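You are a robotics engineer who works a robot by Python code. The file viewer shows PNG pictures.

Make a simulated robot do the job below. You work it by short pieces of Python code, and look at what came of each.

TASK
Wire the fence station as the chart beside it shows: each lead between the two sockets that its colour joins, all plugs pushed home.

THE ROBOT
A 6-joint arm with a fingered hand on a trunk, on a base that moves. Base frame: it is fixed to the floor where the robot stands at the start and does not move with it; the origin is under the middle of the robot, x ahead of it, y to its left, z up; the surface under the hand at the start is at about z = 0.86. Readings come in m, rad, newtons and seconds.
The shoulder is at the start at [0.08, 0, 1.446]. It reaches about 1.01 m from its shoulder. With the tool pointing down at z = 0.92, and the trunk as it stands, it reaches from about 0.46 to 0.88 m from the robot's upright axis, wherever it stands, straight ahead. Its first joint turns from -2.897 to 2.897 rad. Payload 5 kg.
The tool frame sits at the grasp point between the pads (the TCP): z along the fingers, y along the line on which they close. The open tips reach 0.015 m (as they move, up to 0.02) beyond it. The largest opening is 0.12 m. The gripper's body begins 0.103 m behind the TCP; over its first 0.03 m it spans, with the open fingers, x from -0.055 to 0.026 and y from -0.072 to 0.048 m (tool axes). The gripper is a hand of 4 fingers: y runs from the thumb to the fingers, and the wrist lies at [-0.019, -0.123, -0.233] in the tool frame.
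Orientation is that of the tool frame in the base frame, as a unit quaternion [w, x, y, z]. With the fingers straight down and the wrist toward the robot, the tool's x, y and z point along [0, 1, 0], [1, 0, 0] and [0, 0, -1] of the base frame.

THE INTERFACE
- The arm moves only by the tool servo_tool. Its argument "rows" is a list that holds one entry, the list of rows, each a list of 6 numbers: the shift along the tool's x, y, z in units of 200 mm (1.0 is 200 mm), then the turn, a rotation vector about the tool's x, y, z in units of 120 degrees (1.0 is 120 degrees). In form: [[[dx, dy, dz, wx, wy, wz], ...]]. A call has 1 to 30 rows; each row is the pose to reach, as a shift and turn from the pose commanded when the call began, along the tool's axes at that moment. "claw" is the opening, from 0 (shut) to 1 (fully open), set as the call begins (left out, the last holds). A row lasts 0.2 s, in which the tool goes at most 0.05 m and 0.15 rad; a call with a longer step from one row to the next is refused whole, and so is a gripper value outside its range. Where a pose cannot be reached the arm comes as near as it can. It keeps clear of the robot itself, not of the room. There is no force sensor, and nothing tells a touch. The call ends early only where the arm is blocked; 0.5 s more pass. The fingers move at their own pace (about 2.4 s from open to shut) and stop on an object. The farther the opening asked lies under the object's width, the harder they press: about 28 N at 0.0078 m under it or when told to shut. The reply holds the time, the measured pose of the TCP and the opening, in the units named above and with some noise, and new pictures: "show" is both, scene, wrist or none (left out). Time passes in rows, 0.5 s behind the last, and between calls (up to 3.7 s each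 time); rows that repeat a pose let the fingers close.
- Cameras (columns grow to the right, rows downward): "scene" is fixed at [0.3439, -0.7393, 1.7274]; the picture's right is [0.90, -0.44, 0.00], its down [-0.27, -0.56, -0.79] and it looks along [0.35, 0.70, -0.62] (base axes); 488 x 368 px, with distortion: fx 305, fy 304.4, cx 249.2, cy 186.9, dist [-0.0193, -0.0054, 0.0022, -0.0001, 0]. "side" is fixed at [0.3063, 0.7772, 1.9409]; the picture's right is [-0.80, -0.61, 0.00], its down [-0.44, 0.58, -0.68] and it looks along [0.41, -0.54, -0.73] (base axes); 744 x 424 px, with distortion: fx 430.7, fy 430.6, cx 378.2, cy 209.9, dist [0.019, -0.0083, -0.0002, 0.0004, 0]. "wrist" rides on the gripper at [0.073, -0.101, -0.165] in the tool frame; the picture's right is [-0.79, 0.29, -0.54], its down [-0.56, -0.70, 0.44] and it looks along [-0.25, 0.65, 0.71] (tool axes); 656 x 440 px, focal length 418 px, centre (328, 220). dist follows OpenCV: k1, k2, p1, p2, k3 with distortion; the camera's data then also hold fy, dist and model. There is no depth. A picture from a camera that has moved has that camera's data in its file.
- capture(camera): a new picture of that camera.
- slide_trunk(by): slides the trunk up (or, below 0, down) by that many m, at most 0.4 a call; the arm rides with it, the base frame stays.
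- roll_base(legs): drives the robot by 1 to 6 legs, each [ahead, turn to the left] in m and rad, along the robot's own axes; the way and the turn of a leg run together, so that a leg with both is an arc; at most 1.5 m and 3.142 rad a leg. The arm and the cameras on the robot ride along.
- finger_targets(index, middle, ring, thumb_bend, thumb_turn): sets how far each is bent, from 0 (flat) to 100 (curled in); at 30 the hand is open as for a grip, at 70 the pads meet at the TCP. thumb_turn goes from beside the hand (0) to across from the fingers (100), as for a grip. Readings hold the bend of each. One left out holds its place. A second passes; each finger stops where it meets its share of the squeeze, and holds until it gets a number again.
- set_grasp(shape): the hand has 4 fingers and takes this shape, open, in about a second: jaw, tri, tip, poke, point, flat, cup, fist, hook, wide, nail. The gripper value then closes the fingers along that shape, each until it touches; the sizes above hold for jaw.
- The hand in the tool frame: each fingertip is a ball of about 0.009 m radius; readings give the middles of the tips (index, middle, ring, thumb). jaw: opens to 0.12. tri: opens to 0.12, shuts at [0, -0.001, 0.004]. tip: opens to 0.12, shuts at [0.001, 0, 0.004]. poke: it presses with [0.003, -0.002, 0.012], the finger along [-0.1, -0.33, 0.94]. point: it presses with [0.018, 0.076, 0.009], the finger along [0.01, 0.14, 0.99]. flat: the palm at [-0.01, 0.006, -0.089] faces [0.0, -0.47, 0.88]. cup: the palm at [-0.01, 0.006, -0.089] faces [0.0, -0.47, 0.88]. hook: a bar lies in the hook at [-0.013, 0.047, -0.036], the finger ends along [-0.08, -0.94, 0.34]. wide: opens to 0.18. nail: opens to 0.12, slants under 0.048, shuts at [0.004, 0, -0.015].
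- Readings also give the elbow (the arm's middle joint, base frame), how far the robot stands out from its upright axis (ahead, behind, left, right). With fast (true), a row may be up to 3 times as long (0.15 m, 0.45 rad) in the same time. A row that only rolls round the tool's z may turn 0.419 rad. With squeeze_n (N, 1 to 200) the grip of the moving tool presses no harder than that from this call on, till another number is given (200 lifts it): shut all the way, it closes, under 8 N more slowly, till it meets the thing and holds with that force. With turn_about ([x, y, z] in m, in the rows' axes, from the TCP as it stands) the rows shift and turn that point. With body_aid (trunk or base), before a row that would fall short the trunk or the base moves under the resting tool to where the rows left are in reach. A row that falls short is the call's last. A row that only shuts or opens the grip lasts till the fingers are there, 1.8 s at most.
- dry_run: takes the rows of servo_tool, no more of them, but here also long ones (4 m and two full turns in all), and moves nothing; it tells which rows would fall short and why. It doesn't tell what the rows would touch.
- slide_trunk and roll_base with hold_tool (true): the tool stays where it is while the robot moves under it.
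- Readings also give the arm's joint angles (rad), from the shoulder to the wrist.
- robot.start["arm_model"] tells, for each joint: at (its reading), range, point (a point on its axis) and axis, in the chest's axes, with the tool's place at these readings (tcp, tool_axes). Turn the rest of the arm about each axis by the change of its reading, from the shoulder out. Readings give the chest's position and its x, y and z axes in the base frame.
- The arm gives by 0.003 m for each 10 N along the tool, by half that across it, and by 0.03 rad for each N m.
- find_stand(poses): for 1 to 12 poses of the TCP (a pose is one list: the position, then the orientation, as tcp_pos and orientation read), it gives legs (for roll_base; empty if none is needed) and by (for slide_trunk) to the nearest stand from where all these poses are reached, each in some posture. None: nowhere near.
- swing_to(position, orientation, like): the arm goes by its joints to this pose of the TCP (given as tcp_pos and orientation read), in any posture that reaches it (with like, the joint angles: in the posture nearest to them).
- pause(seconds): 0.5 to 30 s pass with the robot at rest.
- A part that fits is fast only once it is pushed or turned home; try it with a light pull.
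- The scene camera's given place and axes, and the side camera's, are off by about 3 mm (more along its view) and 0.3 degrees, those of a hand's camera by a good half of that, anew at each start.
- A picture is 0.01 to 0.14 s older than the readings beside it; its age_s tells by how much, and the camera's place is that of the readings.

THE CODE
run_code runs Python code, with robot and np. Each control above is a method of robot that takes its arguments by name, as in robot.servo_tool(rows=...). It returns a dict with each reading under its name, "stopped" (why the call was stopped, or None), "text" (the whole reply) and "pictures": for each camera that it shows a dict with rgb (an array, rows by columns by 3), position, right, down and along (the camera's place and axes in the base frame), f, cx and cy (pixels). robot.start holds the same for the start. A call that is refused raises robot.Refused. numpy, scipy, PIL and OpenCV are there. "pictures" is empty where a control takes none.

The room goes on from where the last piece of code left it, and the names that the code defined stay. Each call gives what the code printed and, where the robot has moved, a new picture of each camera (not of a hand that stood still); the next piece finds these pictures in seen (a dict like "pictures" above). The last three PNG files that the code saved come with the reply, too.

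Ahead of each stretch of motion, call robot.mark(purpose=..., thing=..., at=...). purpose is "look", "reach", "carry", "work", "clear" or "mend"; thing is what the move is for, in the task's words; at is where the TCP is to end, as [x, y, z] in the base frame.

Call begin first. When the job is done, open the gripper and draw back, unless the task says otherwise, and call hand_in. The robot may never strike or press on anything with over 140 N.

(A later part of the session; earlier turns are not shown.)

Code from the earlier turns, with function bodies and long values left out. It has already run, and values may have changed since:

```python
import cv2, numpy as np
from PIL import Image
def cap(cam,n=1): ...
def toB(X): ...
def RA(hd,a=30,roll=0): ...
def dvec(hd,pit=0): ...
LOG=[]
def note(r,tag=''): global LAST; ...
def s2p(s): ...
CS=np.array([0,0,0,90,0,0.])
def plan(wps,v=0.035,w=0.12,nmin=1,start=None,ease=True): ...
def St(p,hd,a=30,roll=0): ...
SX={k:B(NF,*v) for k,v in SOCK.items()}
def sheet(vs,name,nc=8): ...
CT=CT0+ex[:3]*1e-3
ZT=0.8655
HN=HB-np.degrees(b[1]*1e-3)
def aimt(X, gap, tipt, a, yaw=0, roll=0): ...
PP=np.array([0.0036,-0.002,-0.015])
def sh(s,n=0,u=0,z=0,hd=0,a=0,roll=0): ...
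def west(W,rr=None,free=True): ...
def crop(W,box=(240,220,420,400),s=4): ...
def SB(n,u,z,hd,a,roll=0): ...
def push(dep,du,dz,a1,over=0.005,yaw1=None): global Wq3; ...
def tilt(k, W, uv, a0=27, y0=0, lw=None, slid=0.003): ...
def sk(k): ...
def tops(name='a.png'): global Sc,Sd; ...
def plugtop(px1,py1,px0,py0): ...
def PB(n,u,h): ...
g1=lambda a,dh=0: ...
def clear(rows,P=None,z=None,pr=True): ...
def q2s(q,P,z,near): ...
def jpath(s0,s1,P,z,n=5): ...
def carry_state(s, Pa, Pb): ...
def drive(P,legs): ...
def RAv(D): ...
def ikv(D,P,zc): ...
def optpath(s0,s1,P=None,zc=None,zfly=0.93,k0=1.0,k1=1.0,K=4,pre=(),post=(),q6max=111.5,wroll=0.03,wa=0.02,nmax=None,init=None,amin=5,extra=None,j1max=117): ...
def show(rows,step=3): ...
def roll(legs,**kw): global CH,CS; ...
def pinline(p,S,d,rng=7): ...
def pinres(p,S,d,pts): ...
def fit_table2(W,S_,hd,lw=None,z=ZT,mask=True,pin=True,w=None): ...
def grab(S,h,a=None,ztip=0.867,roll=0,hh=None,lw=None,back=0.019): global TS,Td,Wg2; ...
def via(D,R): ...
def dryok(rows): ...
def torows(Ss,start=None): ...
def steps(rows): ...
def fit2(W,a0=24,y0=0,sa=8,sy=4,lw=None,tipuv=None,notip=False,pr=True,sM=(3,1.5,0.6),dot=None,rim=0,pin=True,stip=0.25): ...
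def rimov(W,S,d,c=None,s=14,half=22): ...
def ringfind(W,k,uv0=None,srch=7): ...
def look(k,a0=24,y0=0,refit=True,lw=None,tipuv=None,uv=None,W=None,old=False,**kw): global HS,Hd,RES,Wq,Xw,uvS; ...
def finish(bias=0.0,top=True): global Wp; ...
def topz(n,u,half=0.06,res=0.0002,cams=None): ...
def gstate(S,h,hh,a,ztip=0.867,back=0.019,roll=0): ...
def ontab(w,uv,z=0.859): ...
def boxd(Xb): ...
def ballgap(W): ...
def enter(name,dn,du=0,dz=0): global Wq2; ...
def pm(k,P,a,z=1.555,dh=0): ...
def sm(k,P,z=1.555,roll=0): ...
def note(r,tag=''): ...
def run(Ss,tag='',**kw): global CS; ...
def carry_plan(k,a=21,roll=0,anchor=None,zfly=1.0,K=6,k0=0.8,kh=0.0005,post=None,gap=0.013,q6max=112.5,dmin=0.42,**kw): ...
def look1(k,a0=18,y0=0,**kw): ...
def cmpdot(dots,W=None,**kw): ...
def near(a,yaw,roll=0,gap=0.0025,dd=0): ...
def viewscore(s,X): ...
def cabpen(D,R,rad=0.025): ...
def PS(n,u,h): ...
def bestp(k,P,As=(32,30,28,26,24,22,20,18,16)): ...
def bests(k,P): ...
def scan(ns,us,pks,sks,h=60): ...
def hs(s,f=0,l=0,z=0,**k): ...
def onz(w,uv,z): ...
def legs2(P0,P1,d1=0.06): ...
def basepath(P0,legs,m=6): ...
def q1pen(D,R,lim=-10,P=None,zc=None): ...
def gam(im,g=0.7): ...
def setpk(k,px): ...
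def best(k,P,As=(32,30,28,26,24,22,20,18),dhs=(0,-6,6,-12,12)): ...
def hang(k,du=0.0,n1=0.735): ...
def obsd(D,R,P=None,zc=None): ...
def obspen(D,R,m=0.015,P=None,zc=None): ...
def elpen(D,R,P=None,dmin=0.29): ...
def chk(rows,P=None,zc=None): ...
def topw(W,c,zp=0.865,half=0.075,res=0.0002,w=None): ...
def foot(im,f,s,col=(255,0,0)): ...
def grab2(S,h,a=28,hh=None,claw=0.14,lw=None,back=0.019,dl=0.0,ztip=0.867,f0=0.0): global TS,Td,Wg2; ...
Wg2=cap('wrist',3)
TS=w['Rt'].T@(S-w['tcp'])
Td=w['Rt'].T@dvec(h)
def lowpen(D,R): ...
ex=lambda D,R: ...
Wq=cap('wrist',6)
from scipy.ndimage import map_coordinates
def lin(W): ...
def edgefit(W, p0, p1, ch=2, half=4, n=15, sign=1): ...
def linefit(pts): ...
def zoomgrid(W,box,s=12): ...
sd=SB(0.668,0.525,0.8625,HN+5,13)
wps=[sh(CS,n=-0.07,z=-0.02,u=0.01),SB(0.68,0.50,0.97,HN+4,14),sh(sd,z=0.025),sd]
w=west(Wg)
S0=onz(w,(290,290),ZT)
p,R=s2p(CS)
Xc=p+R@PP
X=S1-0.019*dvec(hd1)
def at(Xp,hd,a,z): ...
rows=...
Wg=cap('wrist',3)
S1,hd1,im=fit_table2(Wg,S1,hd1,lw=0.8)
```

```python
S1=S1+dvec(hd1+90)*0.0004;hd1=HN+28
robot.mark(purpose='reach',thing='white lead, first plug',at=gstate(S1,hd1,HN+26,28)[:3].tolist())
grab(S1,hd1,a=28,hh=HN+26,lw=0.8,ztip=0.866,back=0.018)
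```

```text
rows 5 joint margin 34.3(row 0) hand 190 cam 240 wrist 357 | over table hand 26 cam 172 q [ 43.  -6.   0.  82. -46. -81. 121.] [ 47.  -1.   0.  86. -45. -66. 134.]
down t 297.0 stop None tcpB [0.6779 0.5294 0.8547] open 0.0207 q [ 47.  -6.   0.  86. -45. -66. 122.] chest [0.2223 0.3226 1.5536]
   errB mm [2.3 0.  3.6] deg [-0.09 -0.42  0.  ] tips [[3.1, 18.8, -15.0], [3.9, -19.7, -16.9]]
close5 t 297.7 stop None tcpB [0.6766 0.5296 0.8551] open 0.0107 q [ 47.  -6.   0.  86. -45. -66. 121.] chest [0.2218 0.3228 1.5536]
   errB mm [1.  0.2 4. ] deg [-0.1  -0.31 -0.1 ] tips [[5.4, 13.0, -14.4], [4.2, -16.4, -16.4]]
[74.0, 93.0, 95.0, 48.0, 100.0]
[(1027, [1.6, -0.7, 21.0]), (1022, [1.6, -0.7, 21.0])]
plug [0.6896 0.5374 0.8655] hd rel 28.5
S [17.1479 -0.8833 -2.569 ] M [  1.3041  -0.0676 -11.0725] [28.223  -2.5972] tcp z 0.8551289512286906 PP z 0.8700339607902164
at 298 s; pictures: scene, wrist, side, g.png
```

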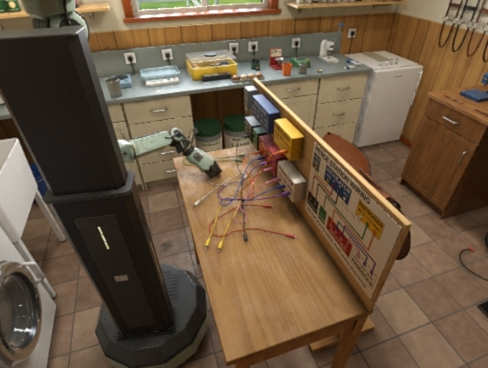

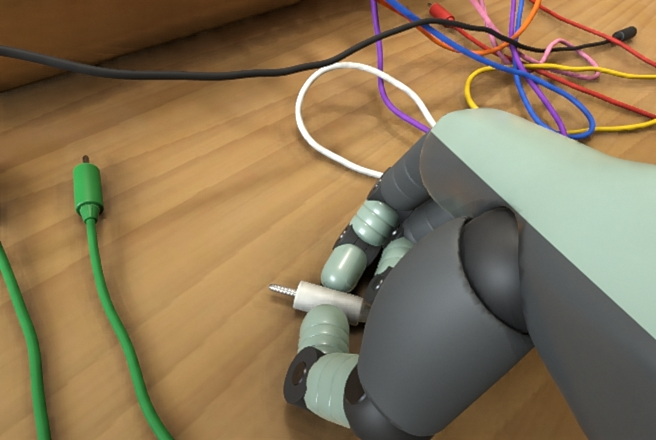

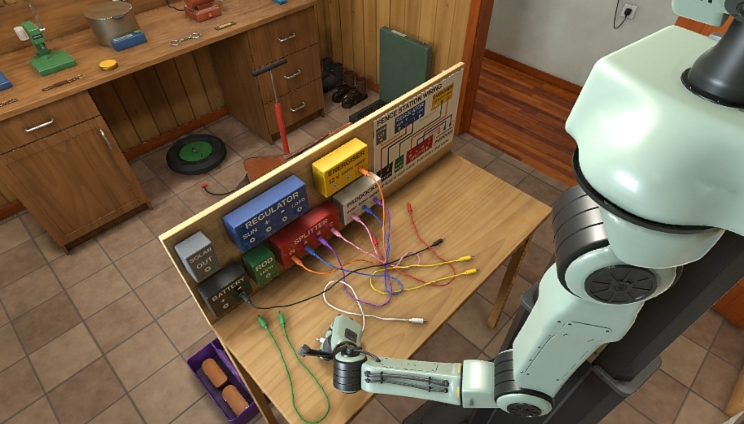

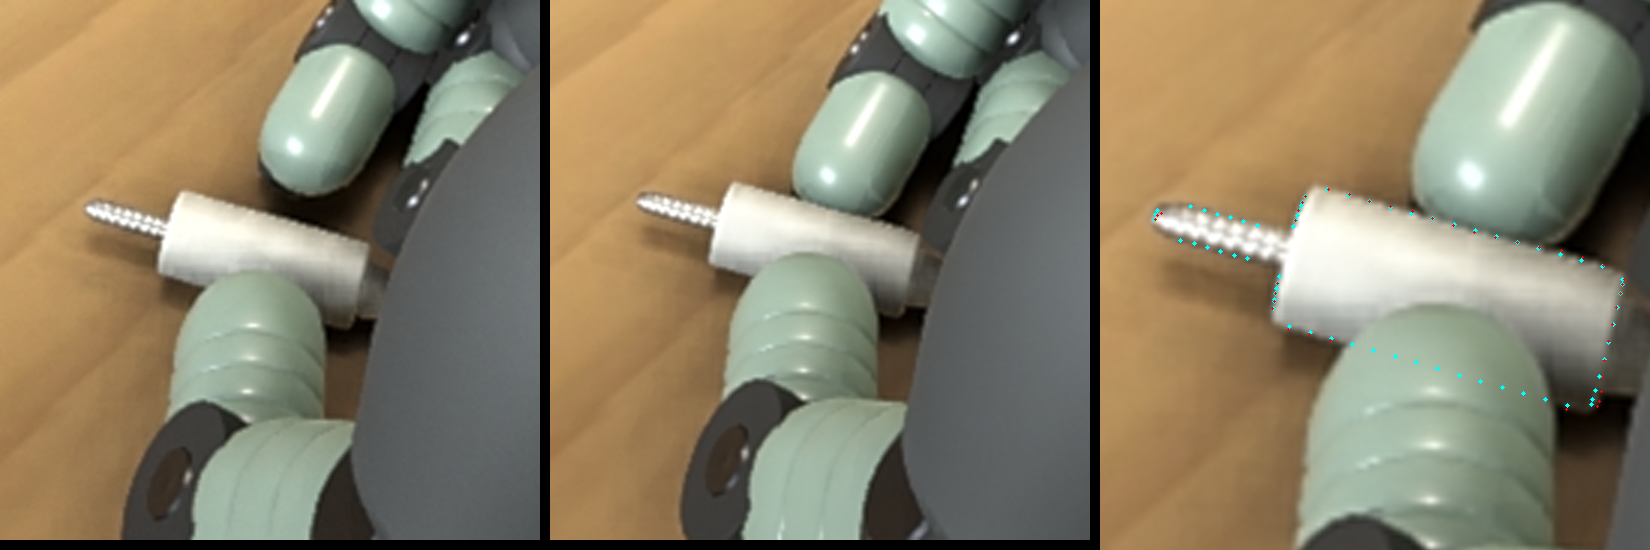

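```python
for i,x in enumerate(LOG):
    if i>14 and x[0] in('close5','carry','near','enter','lift','slide','base','trunk','setdown'):
        t=np.array(x[1]['fingertips'])[[0,3]]*1e3;print(i,'%-7s'%x[0],'t %.1f'%x[1].get('time',x[1].get('t',0)),'z %.3f'%x[1]['tcp_pos'][2],t.round(1).tolist(),'gap %.1f'%np.linalg.norm(t[0]-t[1]))
```

```text
16 close5  t 36.4 z 0.855 [[4.4, 11.5, -13.8], [2.9, -16.5, -17.3]] gap 28.3
17 lift    t 38.3 z 0.874 [[4.4, 11.5, -13.8], [3.1, -16.0, -16.3]] gap 27.6
21 enter   t 45.7 z 0.951 [[5.8, 10.2, -13.9], [3.2, -15.2, -17.3]] gap 25.8
25 enter   t 52.5 z 0.959 [[6.2, 9.8, -13.2], [3.5, -15.0, -16.9]] gap 25.2
34 close5  t 65.1 z 0.855 [[5.4, 11.6, -14.0], [2.7, -16.6, -17.3]] gap 28.5
37 enter   t 71.7 z 0.957 [[6.2, 9.0, -13.7], [3.1, -13.4, -16.4]] gap 22.8
44 close5  t 80.5 z 0.855 [[4.9, 12.2, -13.8], [3.0, -16.0, -16.6]] gap 28.4
46 near    t 85.1 z 0.960 [[5.4, 10.0, -13.6], [2.5, -14.7, -15.9]] gap 25.0
47 enter   t 86.2 z 0.961 [[7.9, 9.9, -12.3], [4.6, -13.7, -15.7]] gap 24.1
53 close5  t 95.5 z 0.854 [[4.8, 12.5, -13.8], [3.7, -17.0, -17.3]] gap 29.7
54 carry   t 97.9 z 0.959 [[5.1, 9.8, -13.4], [3.6, -14.3, -16.9]] gap 24.4
55 near    t 99.2 z 0.954 [[5.1, 9.8, -13.4], [4.4, -13.8, -17.2]] gap 23.9
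57 enter   t 100.7 z 0.956 [[5.1, 9.8, -13.4], [4.4, -13.8, -17.2]] gap 23.9
63 trunk   t 110.8 z 0.871 [[4.2, 18.7, -14.4], [2.7, -20.3, -17.2]] gap 39.1
65 close5  t 112.8 z 0.855 [[4.4, 11.8, -13.5], [3.3, -16.4, -17.1]] gap 28.5
66 carry   t 116.7 z 0.957 [[6.3, 9.8, -14.2], [2.9, -14.8, -17.6]] gap 25.1
67 near    t 118.2 z 0.956 [[4.9, 10.3, -14.0], [2.9, -14.8, -17.6]] gap 25.4
68 near    t 118.8 z 0.958 [[4.9, 10.3, -14.0], [2.9, -14.8, -17.6]] gap 25.4
69 enter   t 119.9 z 0.957 [[4.9, 10.3, -14.0], [2.9, -14.8, -17.6]] gap 25.4
74 trunk   t 126.7 z 1.056 [[4.5, 19.3, -14.6], [2.1, -19.1, -16.1]] gap 38.5
76 base    t 134.3 z 1.007 [[4.5, 19.3, -14.6], [2.1, -19.1, -16.1]] gap 38.5
79 close5  t 140.6 z 0.855 [[5.2, 12.7, -13.6], [4.0, -15.8, -16.8]] gap 28.7
80 carry   t 147.3 z 1.030 [[5.7, 9.2, -15.2], [4.1, -13.8, -17.1]] gap 23.1
81 carry   t 149.4 z 0.959 [[5.7, 9.2, -15.2], [3.5, -13.1, -17.5]] gap 22.5
82 near    t 150.8 z 0.956 [[5.2, 9.5, -14.5], [4.4, -14.1, -15.7]] gap 23.6
83 near    t 152.4 z 0.957 [[5.2, 9.7, -15.2], [4.4, -14.1, -15.7]] gap 23.8
84 enter   t 153.5 z 0.957 [[4.8, 9.6, -14.2], [3.5, -13.8, -15.9]] gap 23.5
86 enter   t 155.4 z 0.961 [[4.8, 9.6, -14.2], [3.5, -13.8, -15.9]] gap 23.5
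92 close5  t 166.7 z 0.857 [[5.3, 10.8, -14.5], [3.4, -15.7, -17.1]] gap 26.7
93 lift    t 167.9 z 0.875 [[5.8, 9.6, -14.5], [2.4, -15.0, -17.5]] gap 25.0
94 carry   t 173.4 z 0.960 [[5.8, 9.6, -14.5], [2.9, -15.1, -16.1]] gap 24.9
95 near    t 174.6 z 0.957 [[5.7, 10.1, -14.0], [3.7, -14.7, -16.1]] gap 25.0
96 enter   t 175.8 z 0.960 [[5.7, 10.1, -14.0], [4.3, -14.2, -16.8]] gap 24.5
100 base    t 182.2 z 1.038 [[4.0, 19.4, -15.0], [2.6, -18.2, -17.7]] gap 37.7
104 close5  t 191.8 z 0.854 [[4.5, 12.1, -13.9], [3.1, -17.0, -16.8]] gap 29.3
105 carry   t 197.5 z 1.023 [[5.0, 9.8, -14.7], [3.6, -13.8, -16.1]] gap 23.7
106 carry   t 201.6 z 1.119 [[4.6, 9.7, -14.1], [3.8, -13.5, -17.4]] gap 23.4
107 near    t 203.1 z 1.116 [[4.6, 9.7, -14.1], [2.7, -14.7, -17.8]] gap 24.8
108 near    t 203.8 z 1.119 [[4.6, 9.7, -14.1], [2.7, -14.7, -17.8]] gap 24.8
109 enter   t 205.0 z 1.118 [[4.6, 9.7, -14.1], [2.7, -14.7, -17.8]] gap 24.8
116 close5  t 218.3 z 0.859 [[4.3, 11.6, -14.5], [6.7, -14.6, -17.1]] gap 26.4
117 slide   t 219.7 z 0.860 [[4.3, 11.6, -14.5], [3.4, -14.8, -15.7]] gap 26.4
119 close5  t 222.1 z 0.855 [[4.7, 13.6, -15.7], [4.4, -15.6, -17.5]] gap 29.3
120 carry   t 228.8 z 0.965 [[4.8, 11.0, -14.9], [2.7, -13.9, -17.6]] gap 25.1
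121 base    t 245.3 z 0.965 [[4.8, 11.0, -14.9], [-0.3, -13.4, -17.3]] gap 25.0
122 carry   t 249.0 z 0.960 [[4.8, 11.0, -14.9], [1.5, -13.0, -17.0]] gap 24.3
123 near    t 249.9 z 0.957 [[7.3, 9.8, -14.8], [1.6, -14.6, -16.3]] gap 25.1
124 near    t 250.9 z 0.959 [[7.3, 9.8, -14.8], [1.6, -14.6, -16.3]] gap 25.1
125 enter   t 252.0 z 0.959 [[7.3, 9.8, -14.8], [1.6, -14.6, -16.3]] gap 25.1
128 close5  t 255.9 z 0.957 [[4.9, 12.2, -15.0], [4.3, -15.1, -17.7]] gap 27.4
136 close5  t 273.3 z 0.859 [[6.1, 9.6, -14.6], [2.6, -16.8, -16.7]] gap 26.7
137 slide   t 274.8 z 0.859 [[4.7, 9.1, -14.0], [2.7, -15.9, -16.1]] gap 25.2
139 close5  t 276.9 z 0.854 [[4.4, 14.8, -15.5], [4.0, -20.3, -17.6]] gap 35.2
141 close5  t 279.3 z 0.855 [[5.1, 13.8, -14.8], [3.7, -15.8, -17.5]] gap 29.8
143 close5  t 281.8 z 0.855 [[5.0, 11.8, -14.3], [4.4, -15.4, -17.0]] gap 27.3
144 carry   t 286.1 z 0.986 [[4.7, 9.9, -15.6], [3.0, -14.0, -17.0]] gap 24.0
145 carry   t 290.0 z 1.119 [[5.6, 9.4, -13.9], [2.9, -13.5, -15.8]] gap 23.1
146 setdown t 293.1 z 0.861 [[4.7, 8.9, -12.5], [2.3, -12.6, -15.3]] gap 21.8
149 close5  t 297.7 z 0.855 [[5.4, 13.0, -14.4], [4.2, -16.4, -16.4]] gap 29.5
at 298 s; pictures: none, as the robot has not moved
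```

```python
s1=aimt(SX['LOAD'],0.012,np.array([0.0315,-0.0015,0.0015]),21,0,0)
l0=sh(CS,z=0.0005);l1=sh(CS,z=0.003);l2=sh(CS,z=0.012)
wps=[SB(0.69,0.51,0.93,HN+22,33),SB(0.75,0.43,1.09,HN+8,30),sh(s1,n=-0.022,hd=1,a=2),s1]
rows=np.vstack([l0,l1,l2,plan(wps,start=l2,v=0.044,w=0.13)]);out=chk(rows);show(rows,2)
assert dryok(rows)
robot.mark(purpose='carry',thing='white lead, first plug, to REGULATOR LOAD',at=s1[:3].tolist())
r=run(rows,'carry',claw=0.0,squeeze_n=25)
look1('LOAD',20,0,lw=0.8)
Sc=cap('scene',6);Image.fromarray(gam(crop(Sc,(190,90,310,250),6))).save('b.png')
```

```text
rows 13 joint margin 10.8(row 12) hand 33 cam 103 wrist 191 | over table hand 26 cam 172 q [  47.   -7.    0.   85.  -45. -104.   95.] [ 66.  25.   0. 112. -42. -66. 121.]
cord gap mm [234, 233, 232, 223, 209, 199, 192, 187, 181, 171, 162, 160, 159]
margins [49, 48, 47, 46, 42, 38, 33, 28, 23, 17, 13, 11, 11] steps [0.041 0.083]
    [0.676 0.529 0.852] [26. 28.  0.]
    [0.676 0.529 0.863] [26. 28.  0.]
    [0.69  0.509 0.922] [23. 31.  0.]
    [0.714 0.478 0.994] [17. 32.  0.]
    [0.744 0.443 1.062] [11. 30.  0.]
    [0.801 0.414 1.11 ] [ 4. 25.  0.]
    [0.844 0.407 1.119] [ 0. 21.  0.]
    [0.844 0.407 1.119] [ 0. 21.  0.]
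carry t 300.9 stop None tcpB [0.8458 0.4058 1.1172] open 0.0036 q [  66.   25.    0.   93.  -43. -104.   96.] chest [0.2228 0.3228 1.5536]
   errB mm [ 1.3 -1.6 -2. ] deg [-0.21 -0.15 -0.07] tips [[5.4, 9.5, -14.4], [3.0, -13.4, -17.1]]
hand: x [-0.16  0.9   0.05 18.88  0.15] dot 0.000 tip [31.4 -2.  -0.8] dist 195.3 e 1.26 tipuv [268.3 280.6]
ring [249.8 272.9] 20.2
sock in tool [40.1 -1.6  3. ] dist 197.1 vs map [-1.2 -0.2 -0.1] act-cmd [ 2.3 -0.3 -1.8]
socket-tip [ 9.5 -0.4 -0.5]
plug in world: left -0.3 up 2.2
at 301 s; pictures: scene, wrist, side, q.png, t.png, b.png
```

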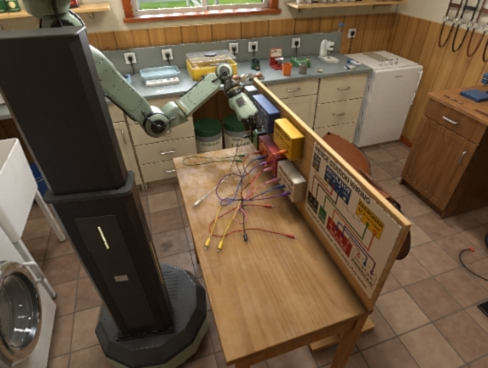

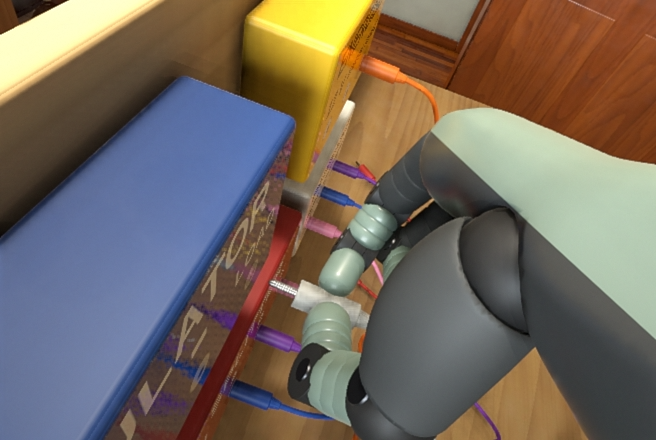

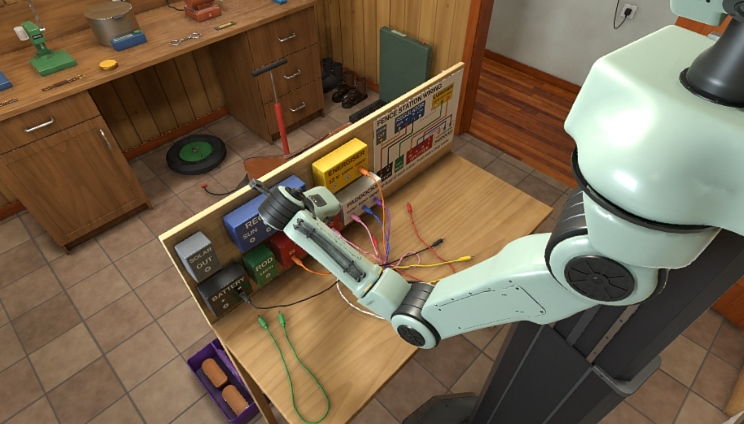

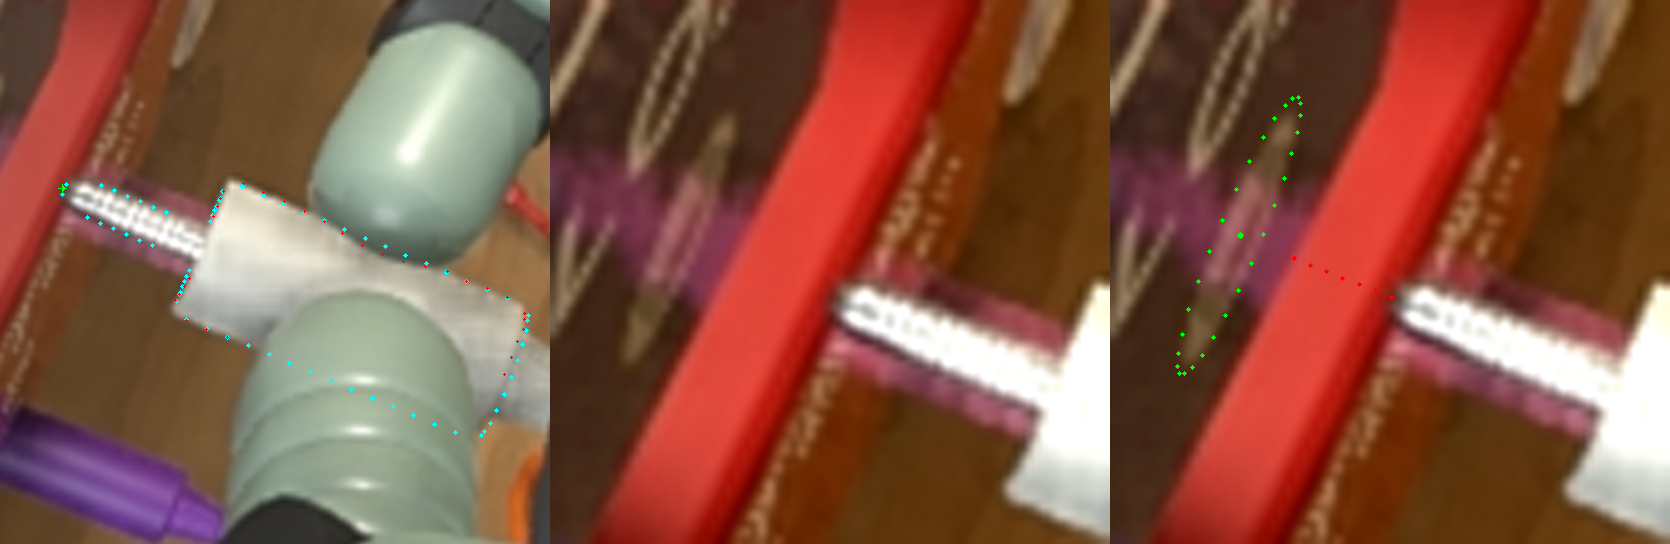

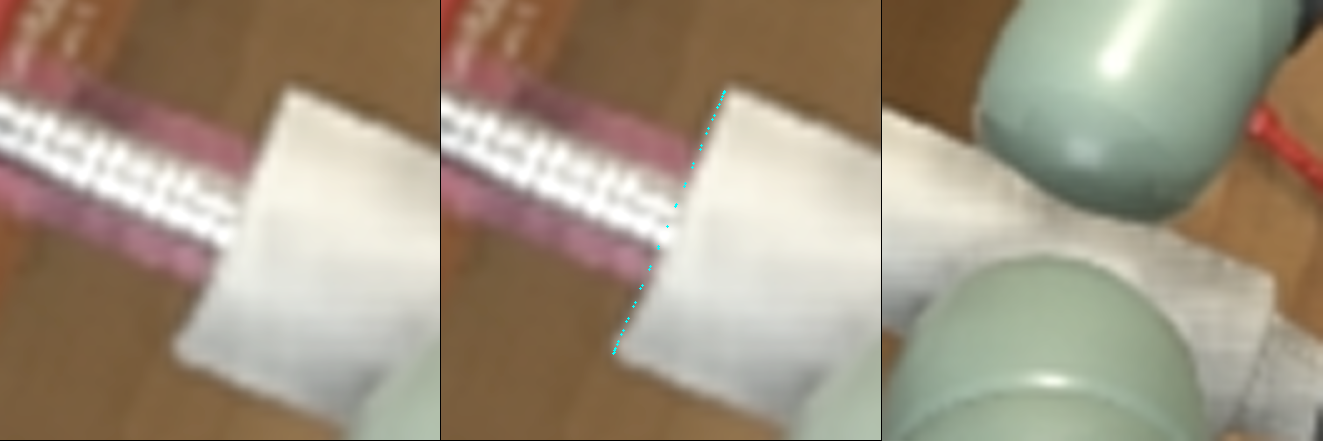

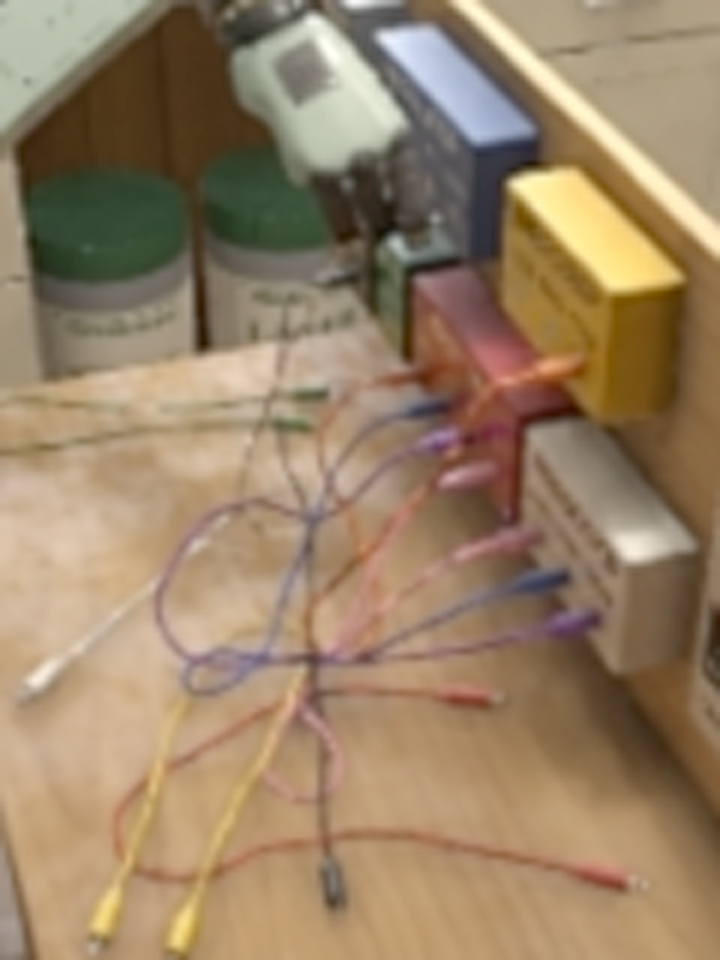

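```python
Wq=cap('wrist',6)
Image.fromarray(zoomgrid(Wg2,(258,265,378,335),12)).save('b.png');Image.fromarray(zoomgrid(Wq,(258,265,378,335),12)).save('c.png')
print(np.linalg.norm(TS-CT),np.linalg.norm(TS+0.0135*Td-CT),Td@(TS-CT)/np.linalg.norm(TS-CT))
```

```text
0.1980349587715008 0.20001768035519282 0.11351859527402994
at 301 s; pictures: b.png, c.png
```

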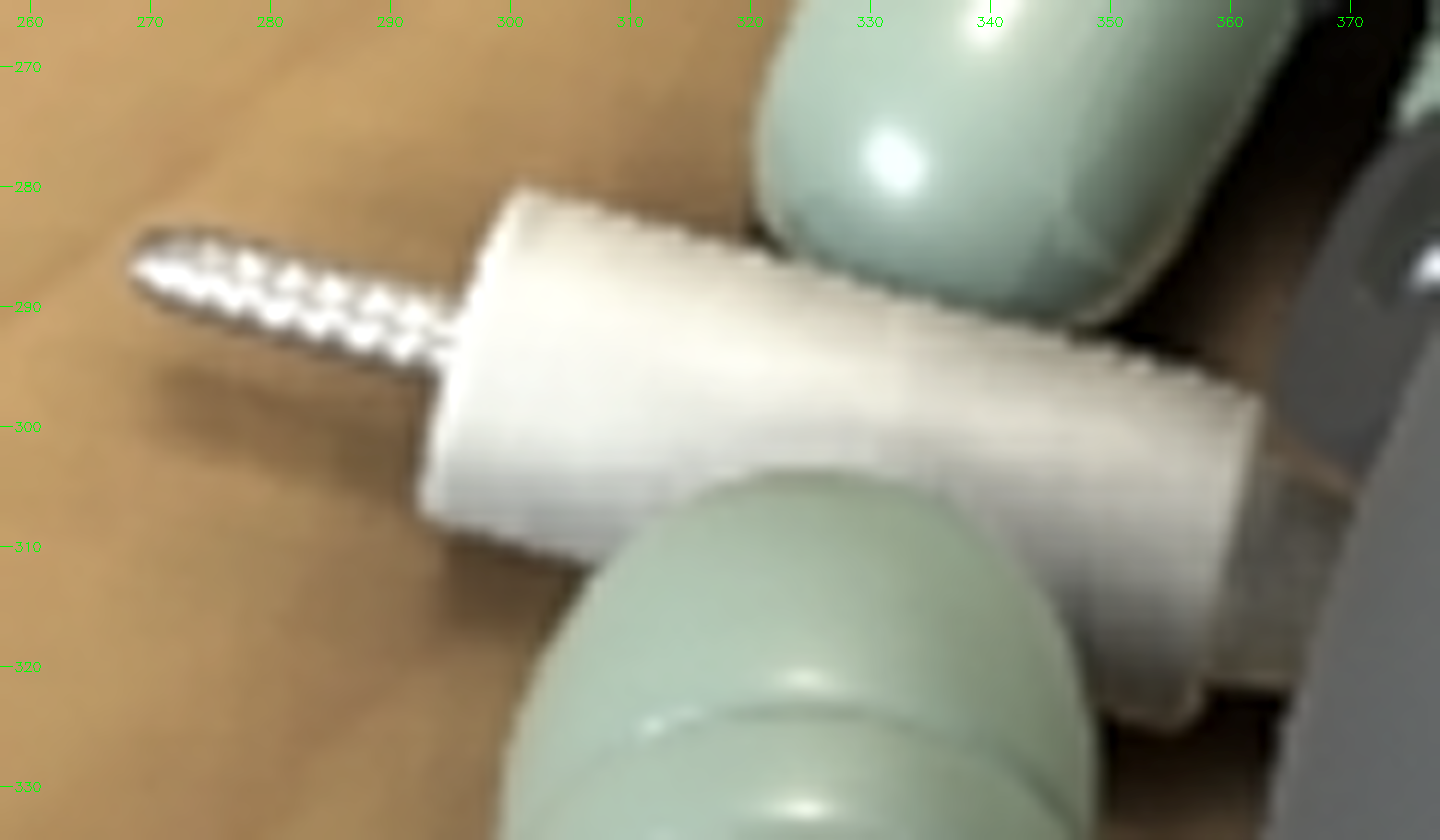

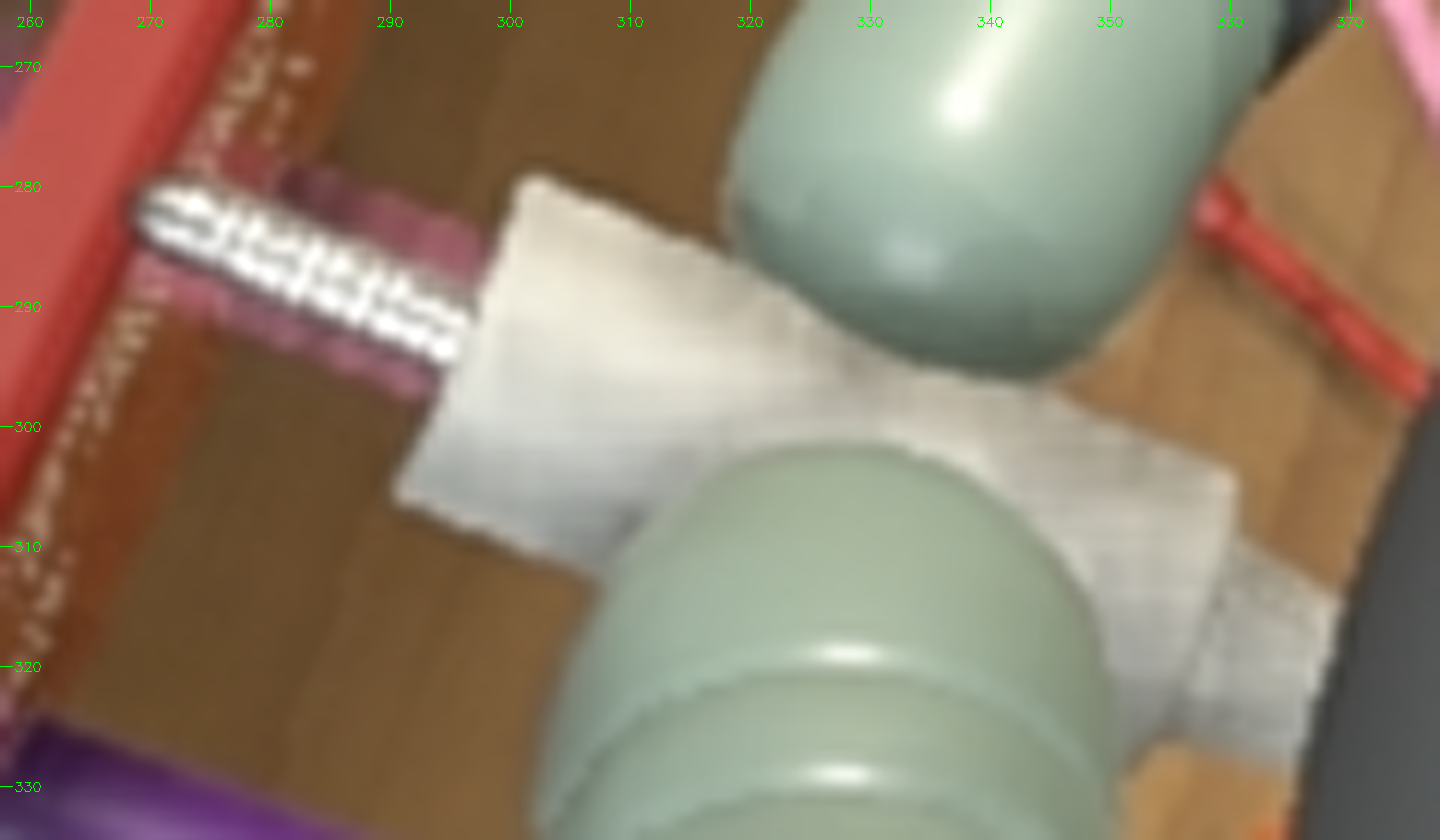

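```python
look('LOAD',19,0,dot=0.0,stip=.5,lw=0.8,W=Wq)
r=near(19.5,0,roll=0,gap=0.002,dd=0.001)
look1('LOAD',19,0,dot=0.0,stip=.5,lw=0.8)
Image.fromarray(zoomgrid(Wq,(248,260,378,335),11)).save('c.png')
```

```text
hand: x [-0.16  0.88  0.07 19.04 -0.12] dot -0.000 tip [31.4 -2.2 -0.7] dist 195.3 e 1.23 tipuv [268.  281.1]
ring [251.4 272.5] 15.9
sock in tool [39.6 -1.2  2.7] dist 197.1 vs map [-1.8 -0.7  0.1] act-cmd [ 2.2 -0.4 -1.7]
socket-tip [ 8.9 -1.  -0.2]
plug in world: left 0.0 up 2.0
rows 3 joint margin 10.1(row 2) hand 26 cam 97 wrist 186 | over table hand 305 cam 440 q [  66.   25.    0.   92.  -42. -105.   94.] [  67.   27.    0.   93.  -42. -104.   95.]
near t 302.7 stop None tcpB [0.851  0.4046 1.1186] open 0.0038 q [  67.   27.    0.   92.  -42. -105.   94.] chest [0.2231 0.3231 1.5528]
   errB mm [ 0.1 -2.2 -2. ] deg [ 0.02 -0.01 -0.01] tips [[5.4, 9.5, -14.4], [3.0, -13.4, -17.1]]
hand: x [-0.2   0.95  0.09 19.09 -0.19] dot -0.000 tip [31.3 -2.2 -0.7] dist 195.4 e 1.20 tipuv [268.4 281.1]
ring [259.5 281.3] 16.2
sock in tool [34.3 -2.8  2.7] dist 197.3 vs map [-1.2 -0.1 -0.1] act-cmd [ 0.9 -0.8 -0.5]
socket-tip [ 3.9  0.6 -2.2]
plug in world: left 0.1 up 0.4
at 303 s; pictures: scene, wrist, side, q.png, t.png, c.png
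```

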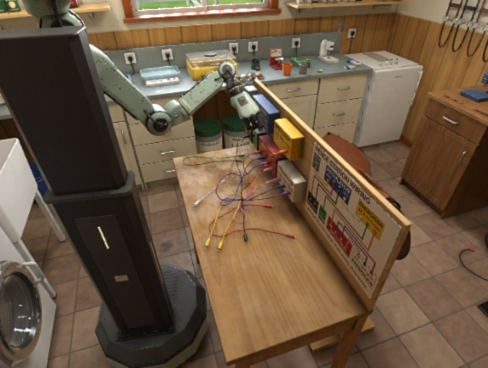

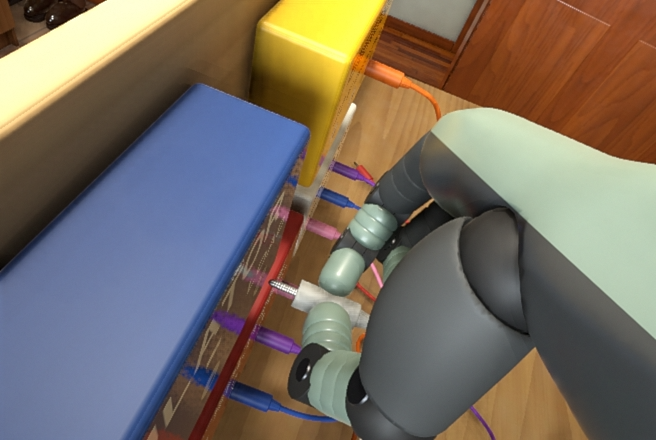

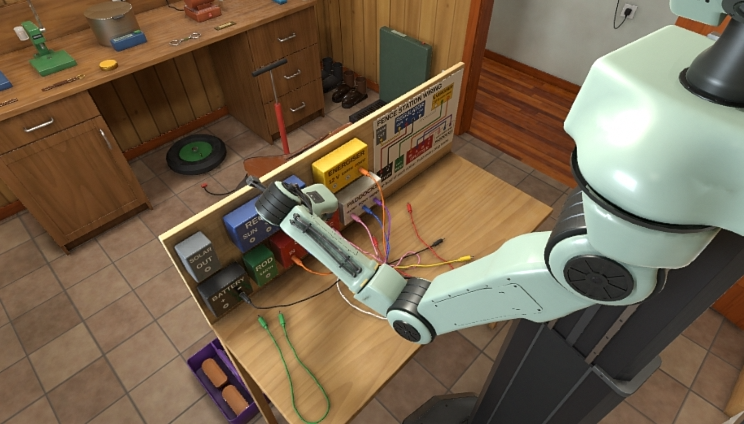

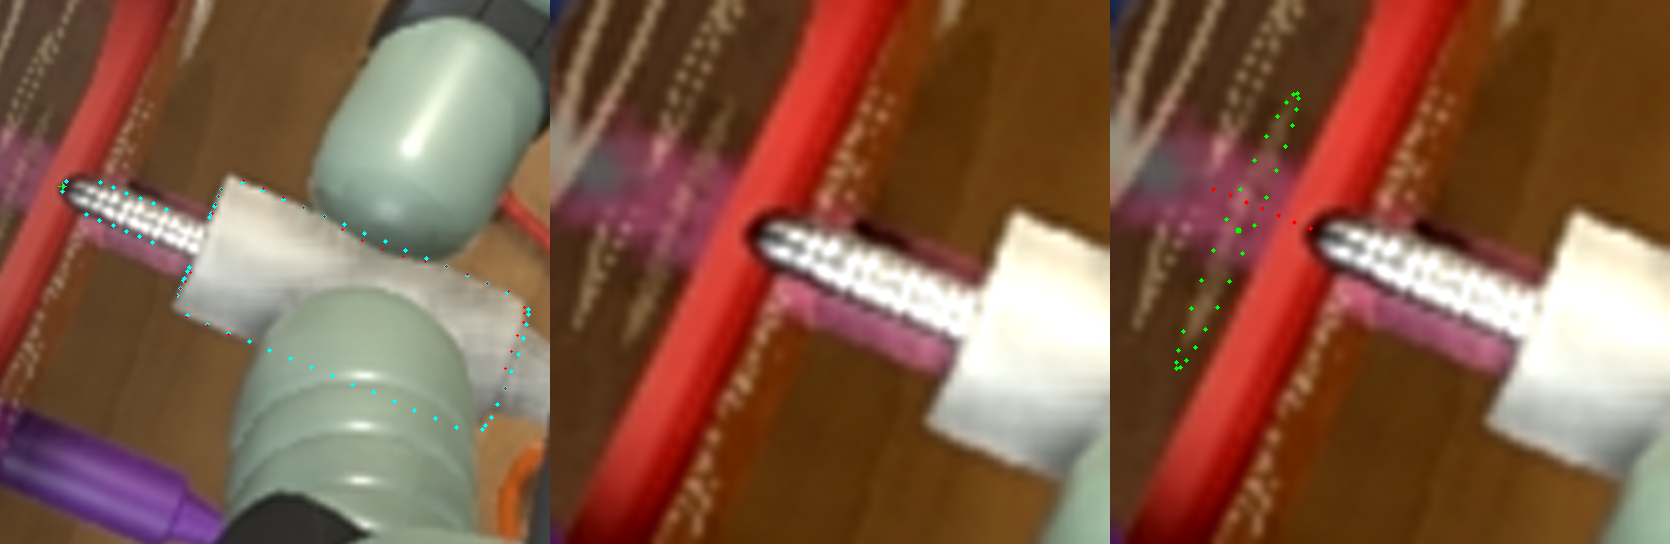

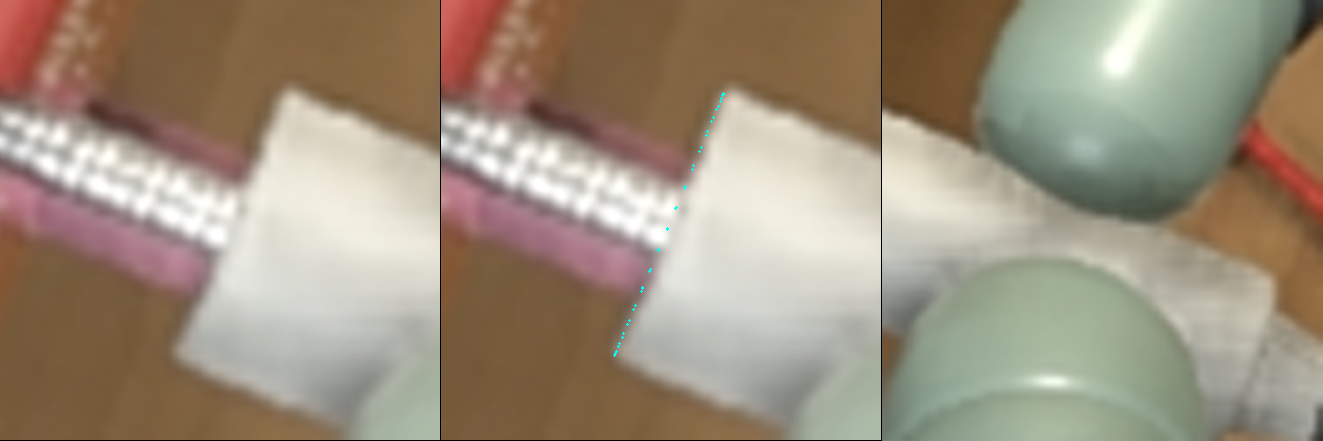

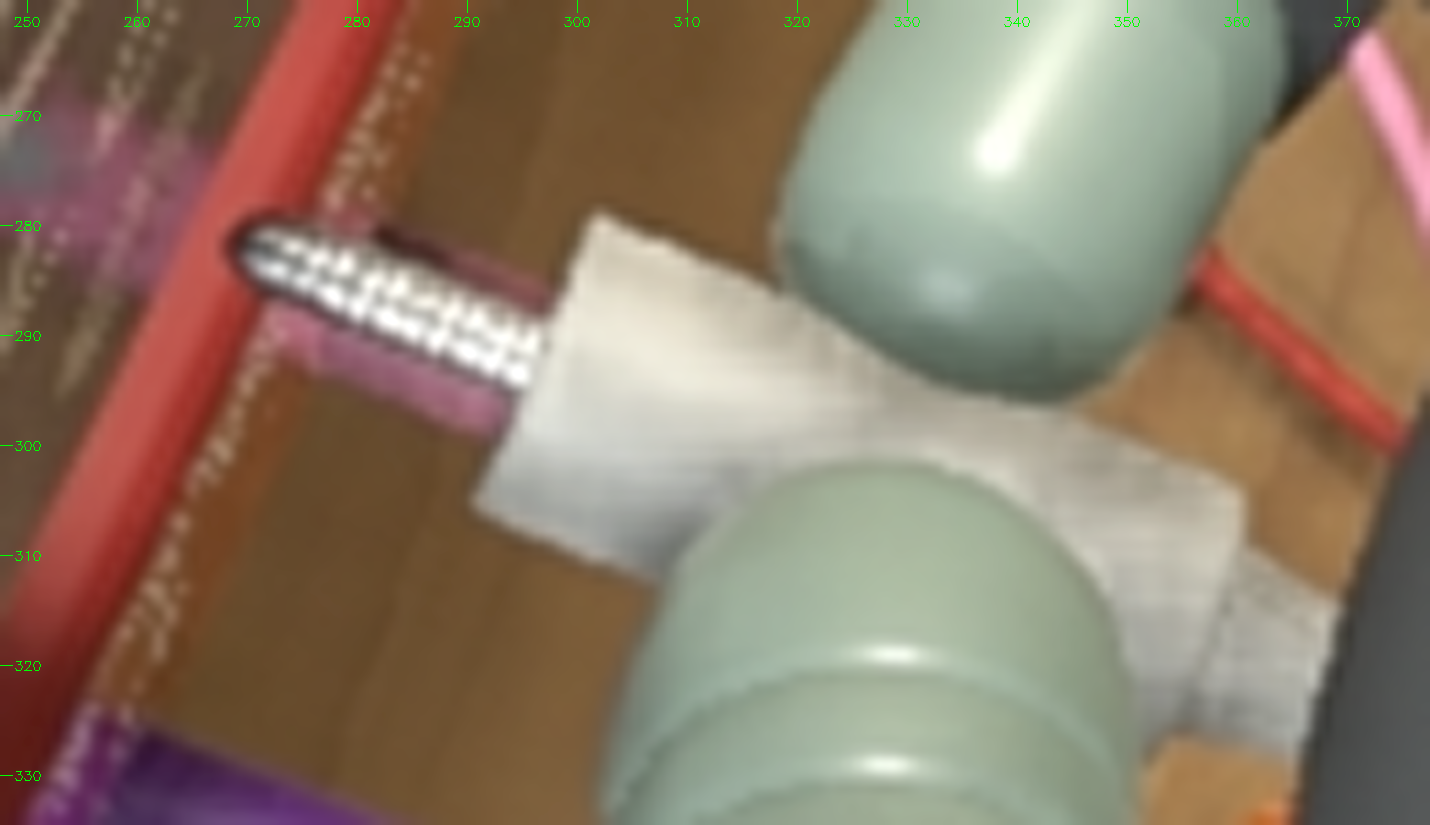

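```python
enter('white lead, first plug, into REGULATOR LOAD',0.007,du=0.0006,dz=-0.0010)
```

```text
enter t 303.9 stop None tcpB [0.8583 0.4059 1.1201] open 0.0039 q [  67.   27.    0.   90.  -42. -104.   95.] chest [0.223  0.3231 1.5528]
   errB mm [ 0.3 -1.6  0.5] deg [ 0.02 -0.01 -0.01] tips [[5.4, 9.5, -14.4], [3.0, -13.4, -17.1]]
act-cmd [ 0.1 -0.7  0.3]
at 304 s; pictures: scene, wrist, side, q.png
```

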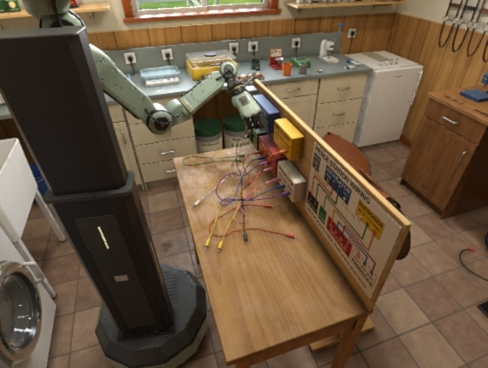

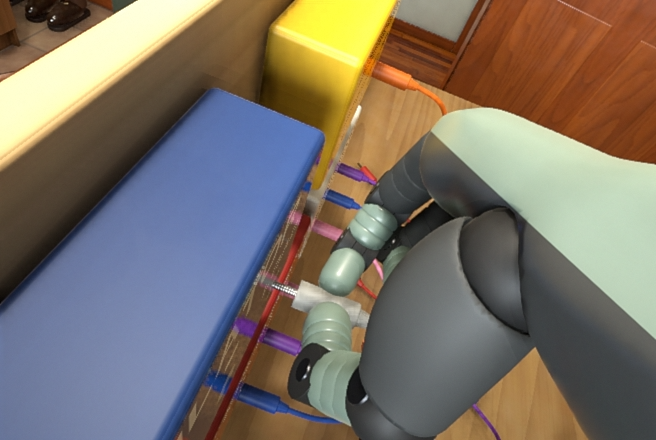

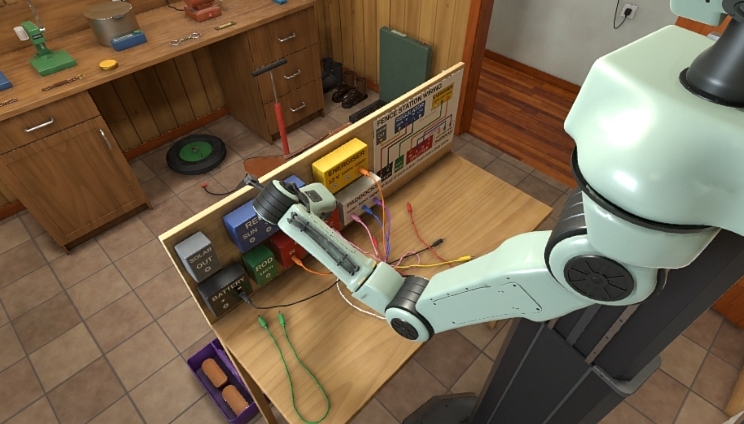

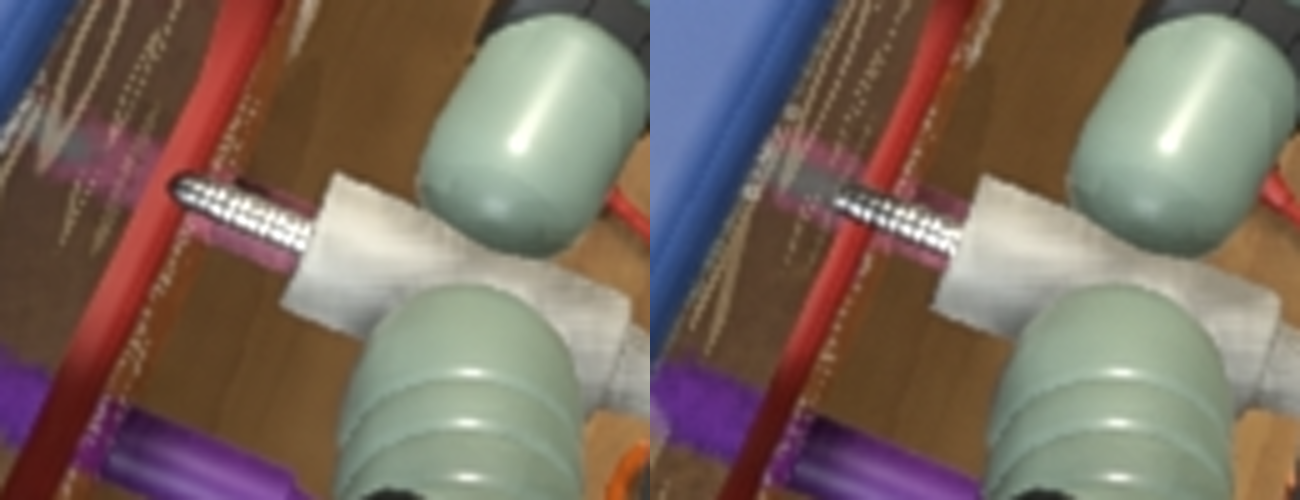

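```python
push(0.0022,0.0002,0.0,21,over=0.0085)
```

```text
cam n max 0.888 at [0.888  0.5075 1.2995]
push t 305.6 stop None tcpB [0.8745 0.4071 1.1192] open 0.0036 q [  67.   29.    0.   87.  -42. -102.   96.] chest [0.2219 0.323  1.5541]
   errB mm [-3.5 -0.5 -0.4] deg [-0.11  0.33 -0.16] tips [[5.4, 9.5, -14.4], [1.7, -14.3, -17.0]]
at 306 s; pictures: scene, wrist, side, q.png
```

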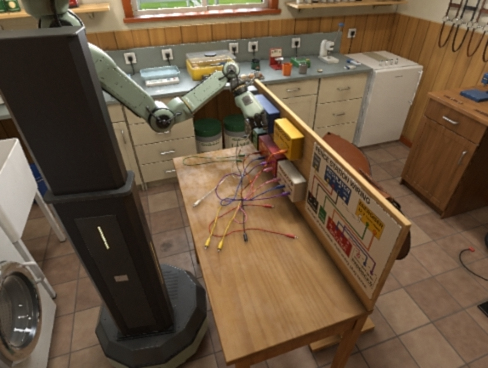

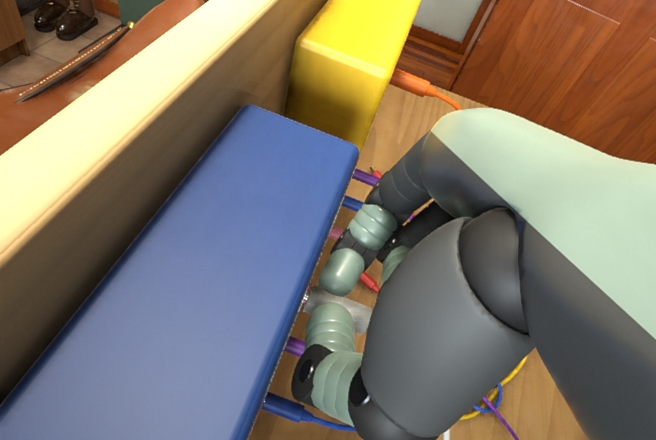

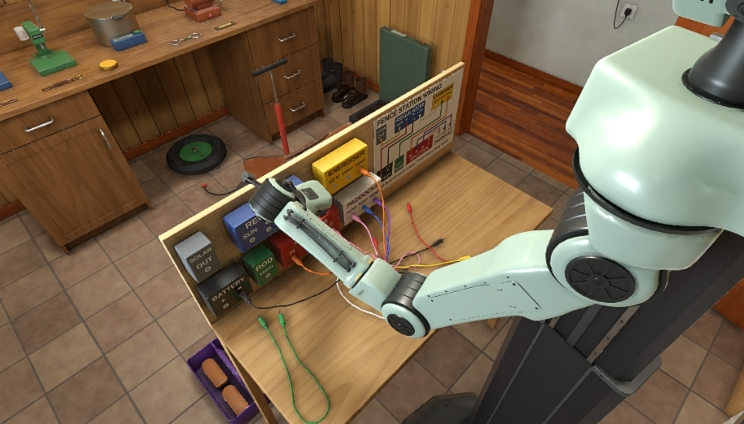

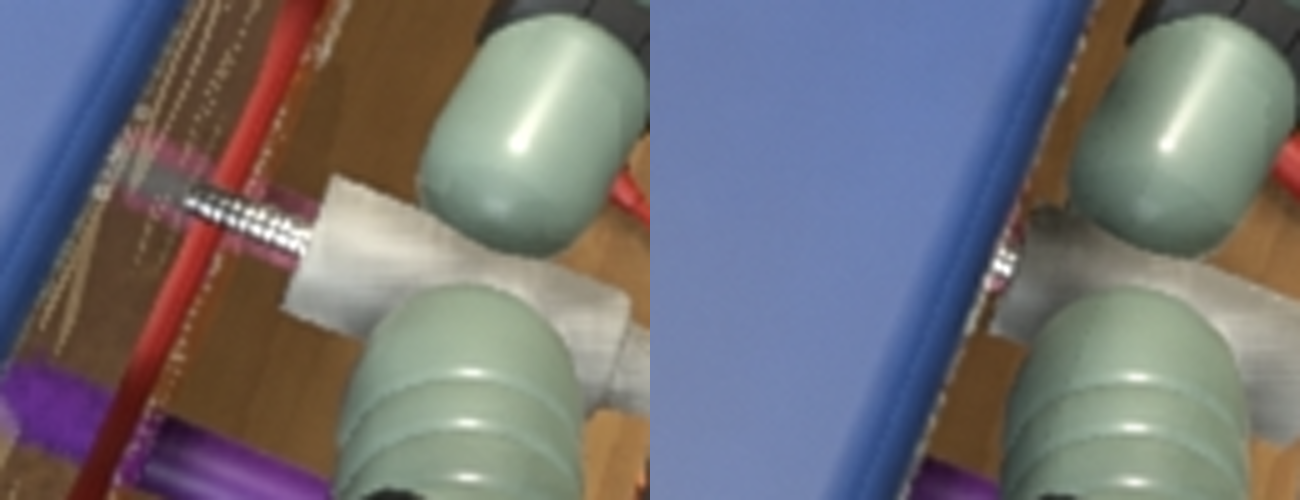

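```python
Wq3=cap('wrist',6)
Image.fromarray(zoomgrid(Wq3,(270,255,390,385),9)).save('c.png')
tilt('LOAD',Wq3,(303.3,298.0),a0=21,y0=0,lw=0.8)
w=west(Wq3);ax=SX['LOAD']
for t in np.array(LAST['fingertips'])[[0,3]]: print((toB(w['tcp']+w['Rt']@t-ax)*1e3).round(1))
print('cam',toB(w['position']))
```

```text
sock in tool [14.  -2.2 -4.6] dist 196.6 vs map [-0.4  1.  -0.6] act-cmd [-3.5 -0.  -0.4]
x [23.81 -0.01  0.61 -0.29  0.31] e 1.17 plug left -0.1 up -3.0 pinch behind shoulder 13.1 pinch-axis u,z [-0.1  1.1]
[-11.9 -10.7   5.6]
[-16.2  13.2   6.6]
cam [0.8854 0.5081 1.2987]
at 306 s; pictures: c.png, t.png
```

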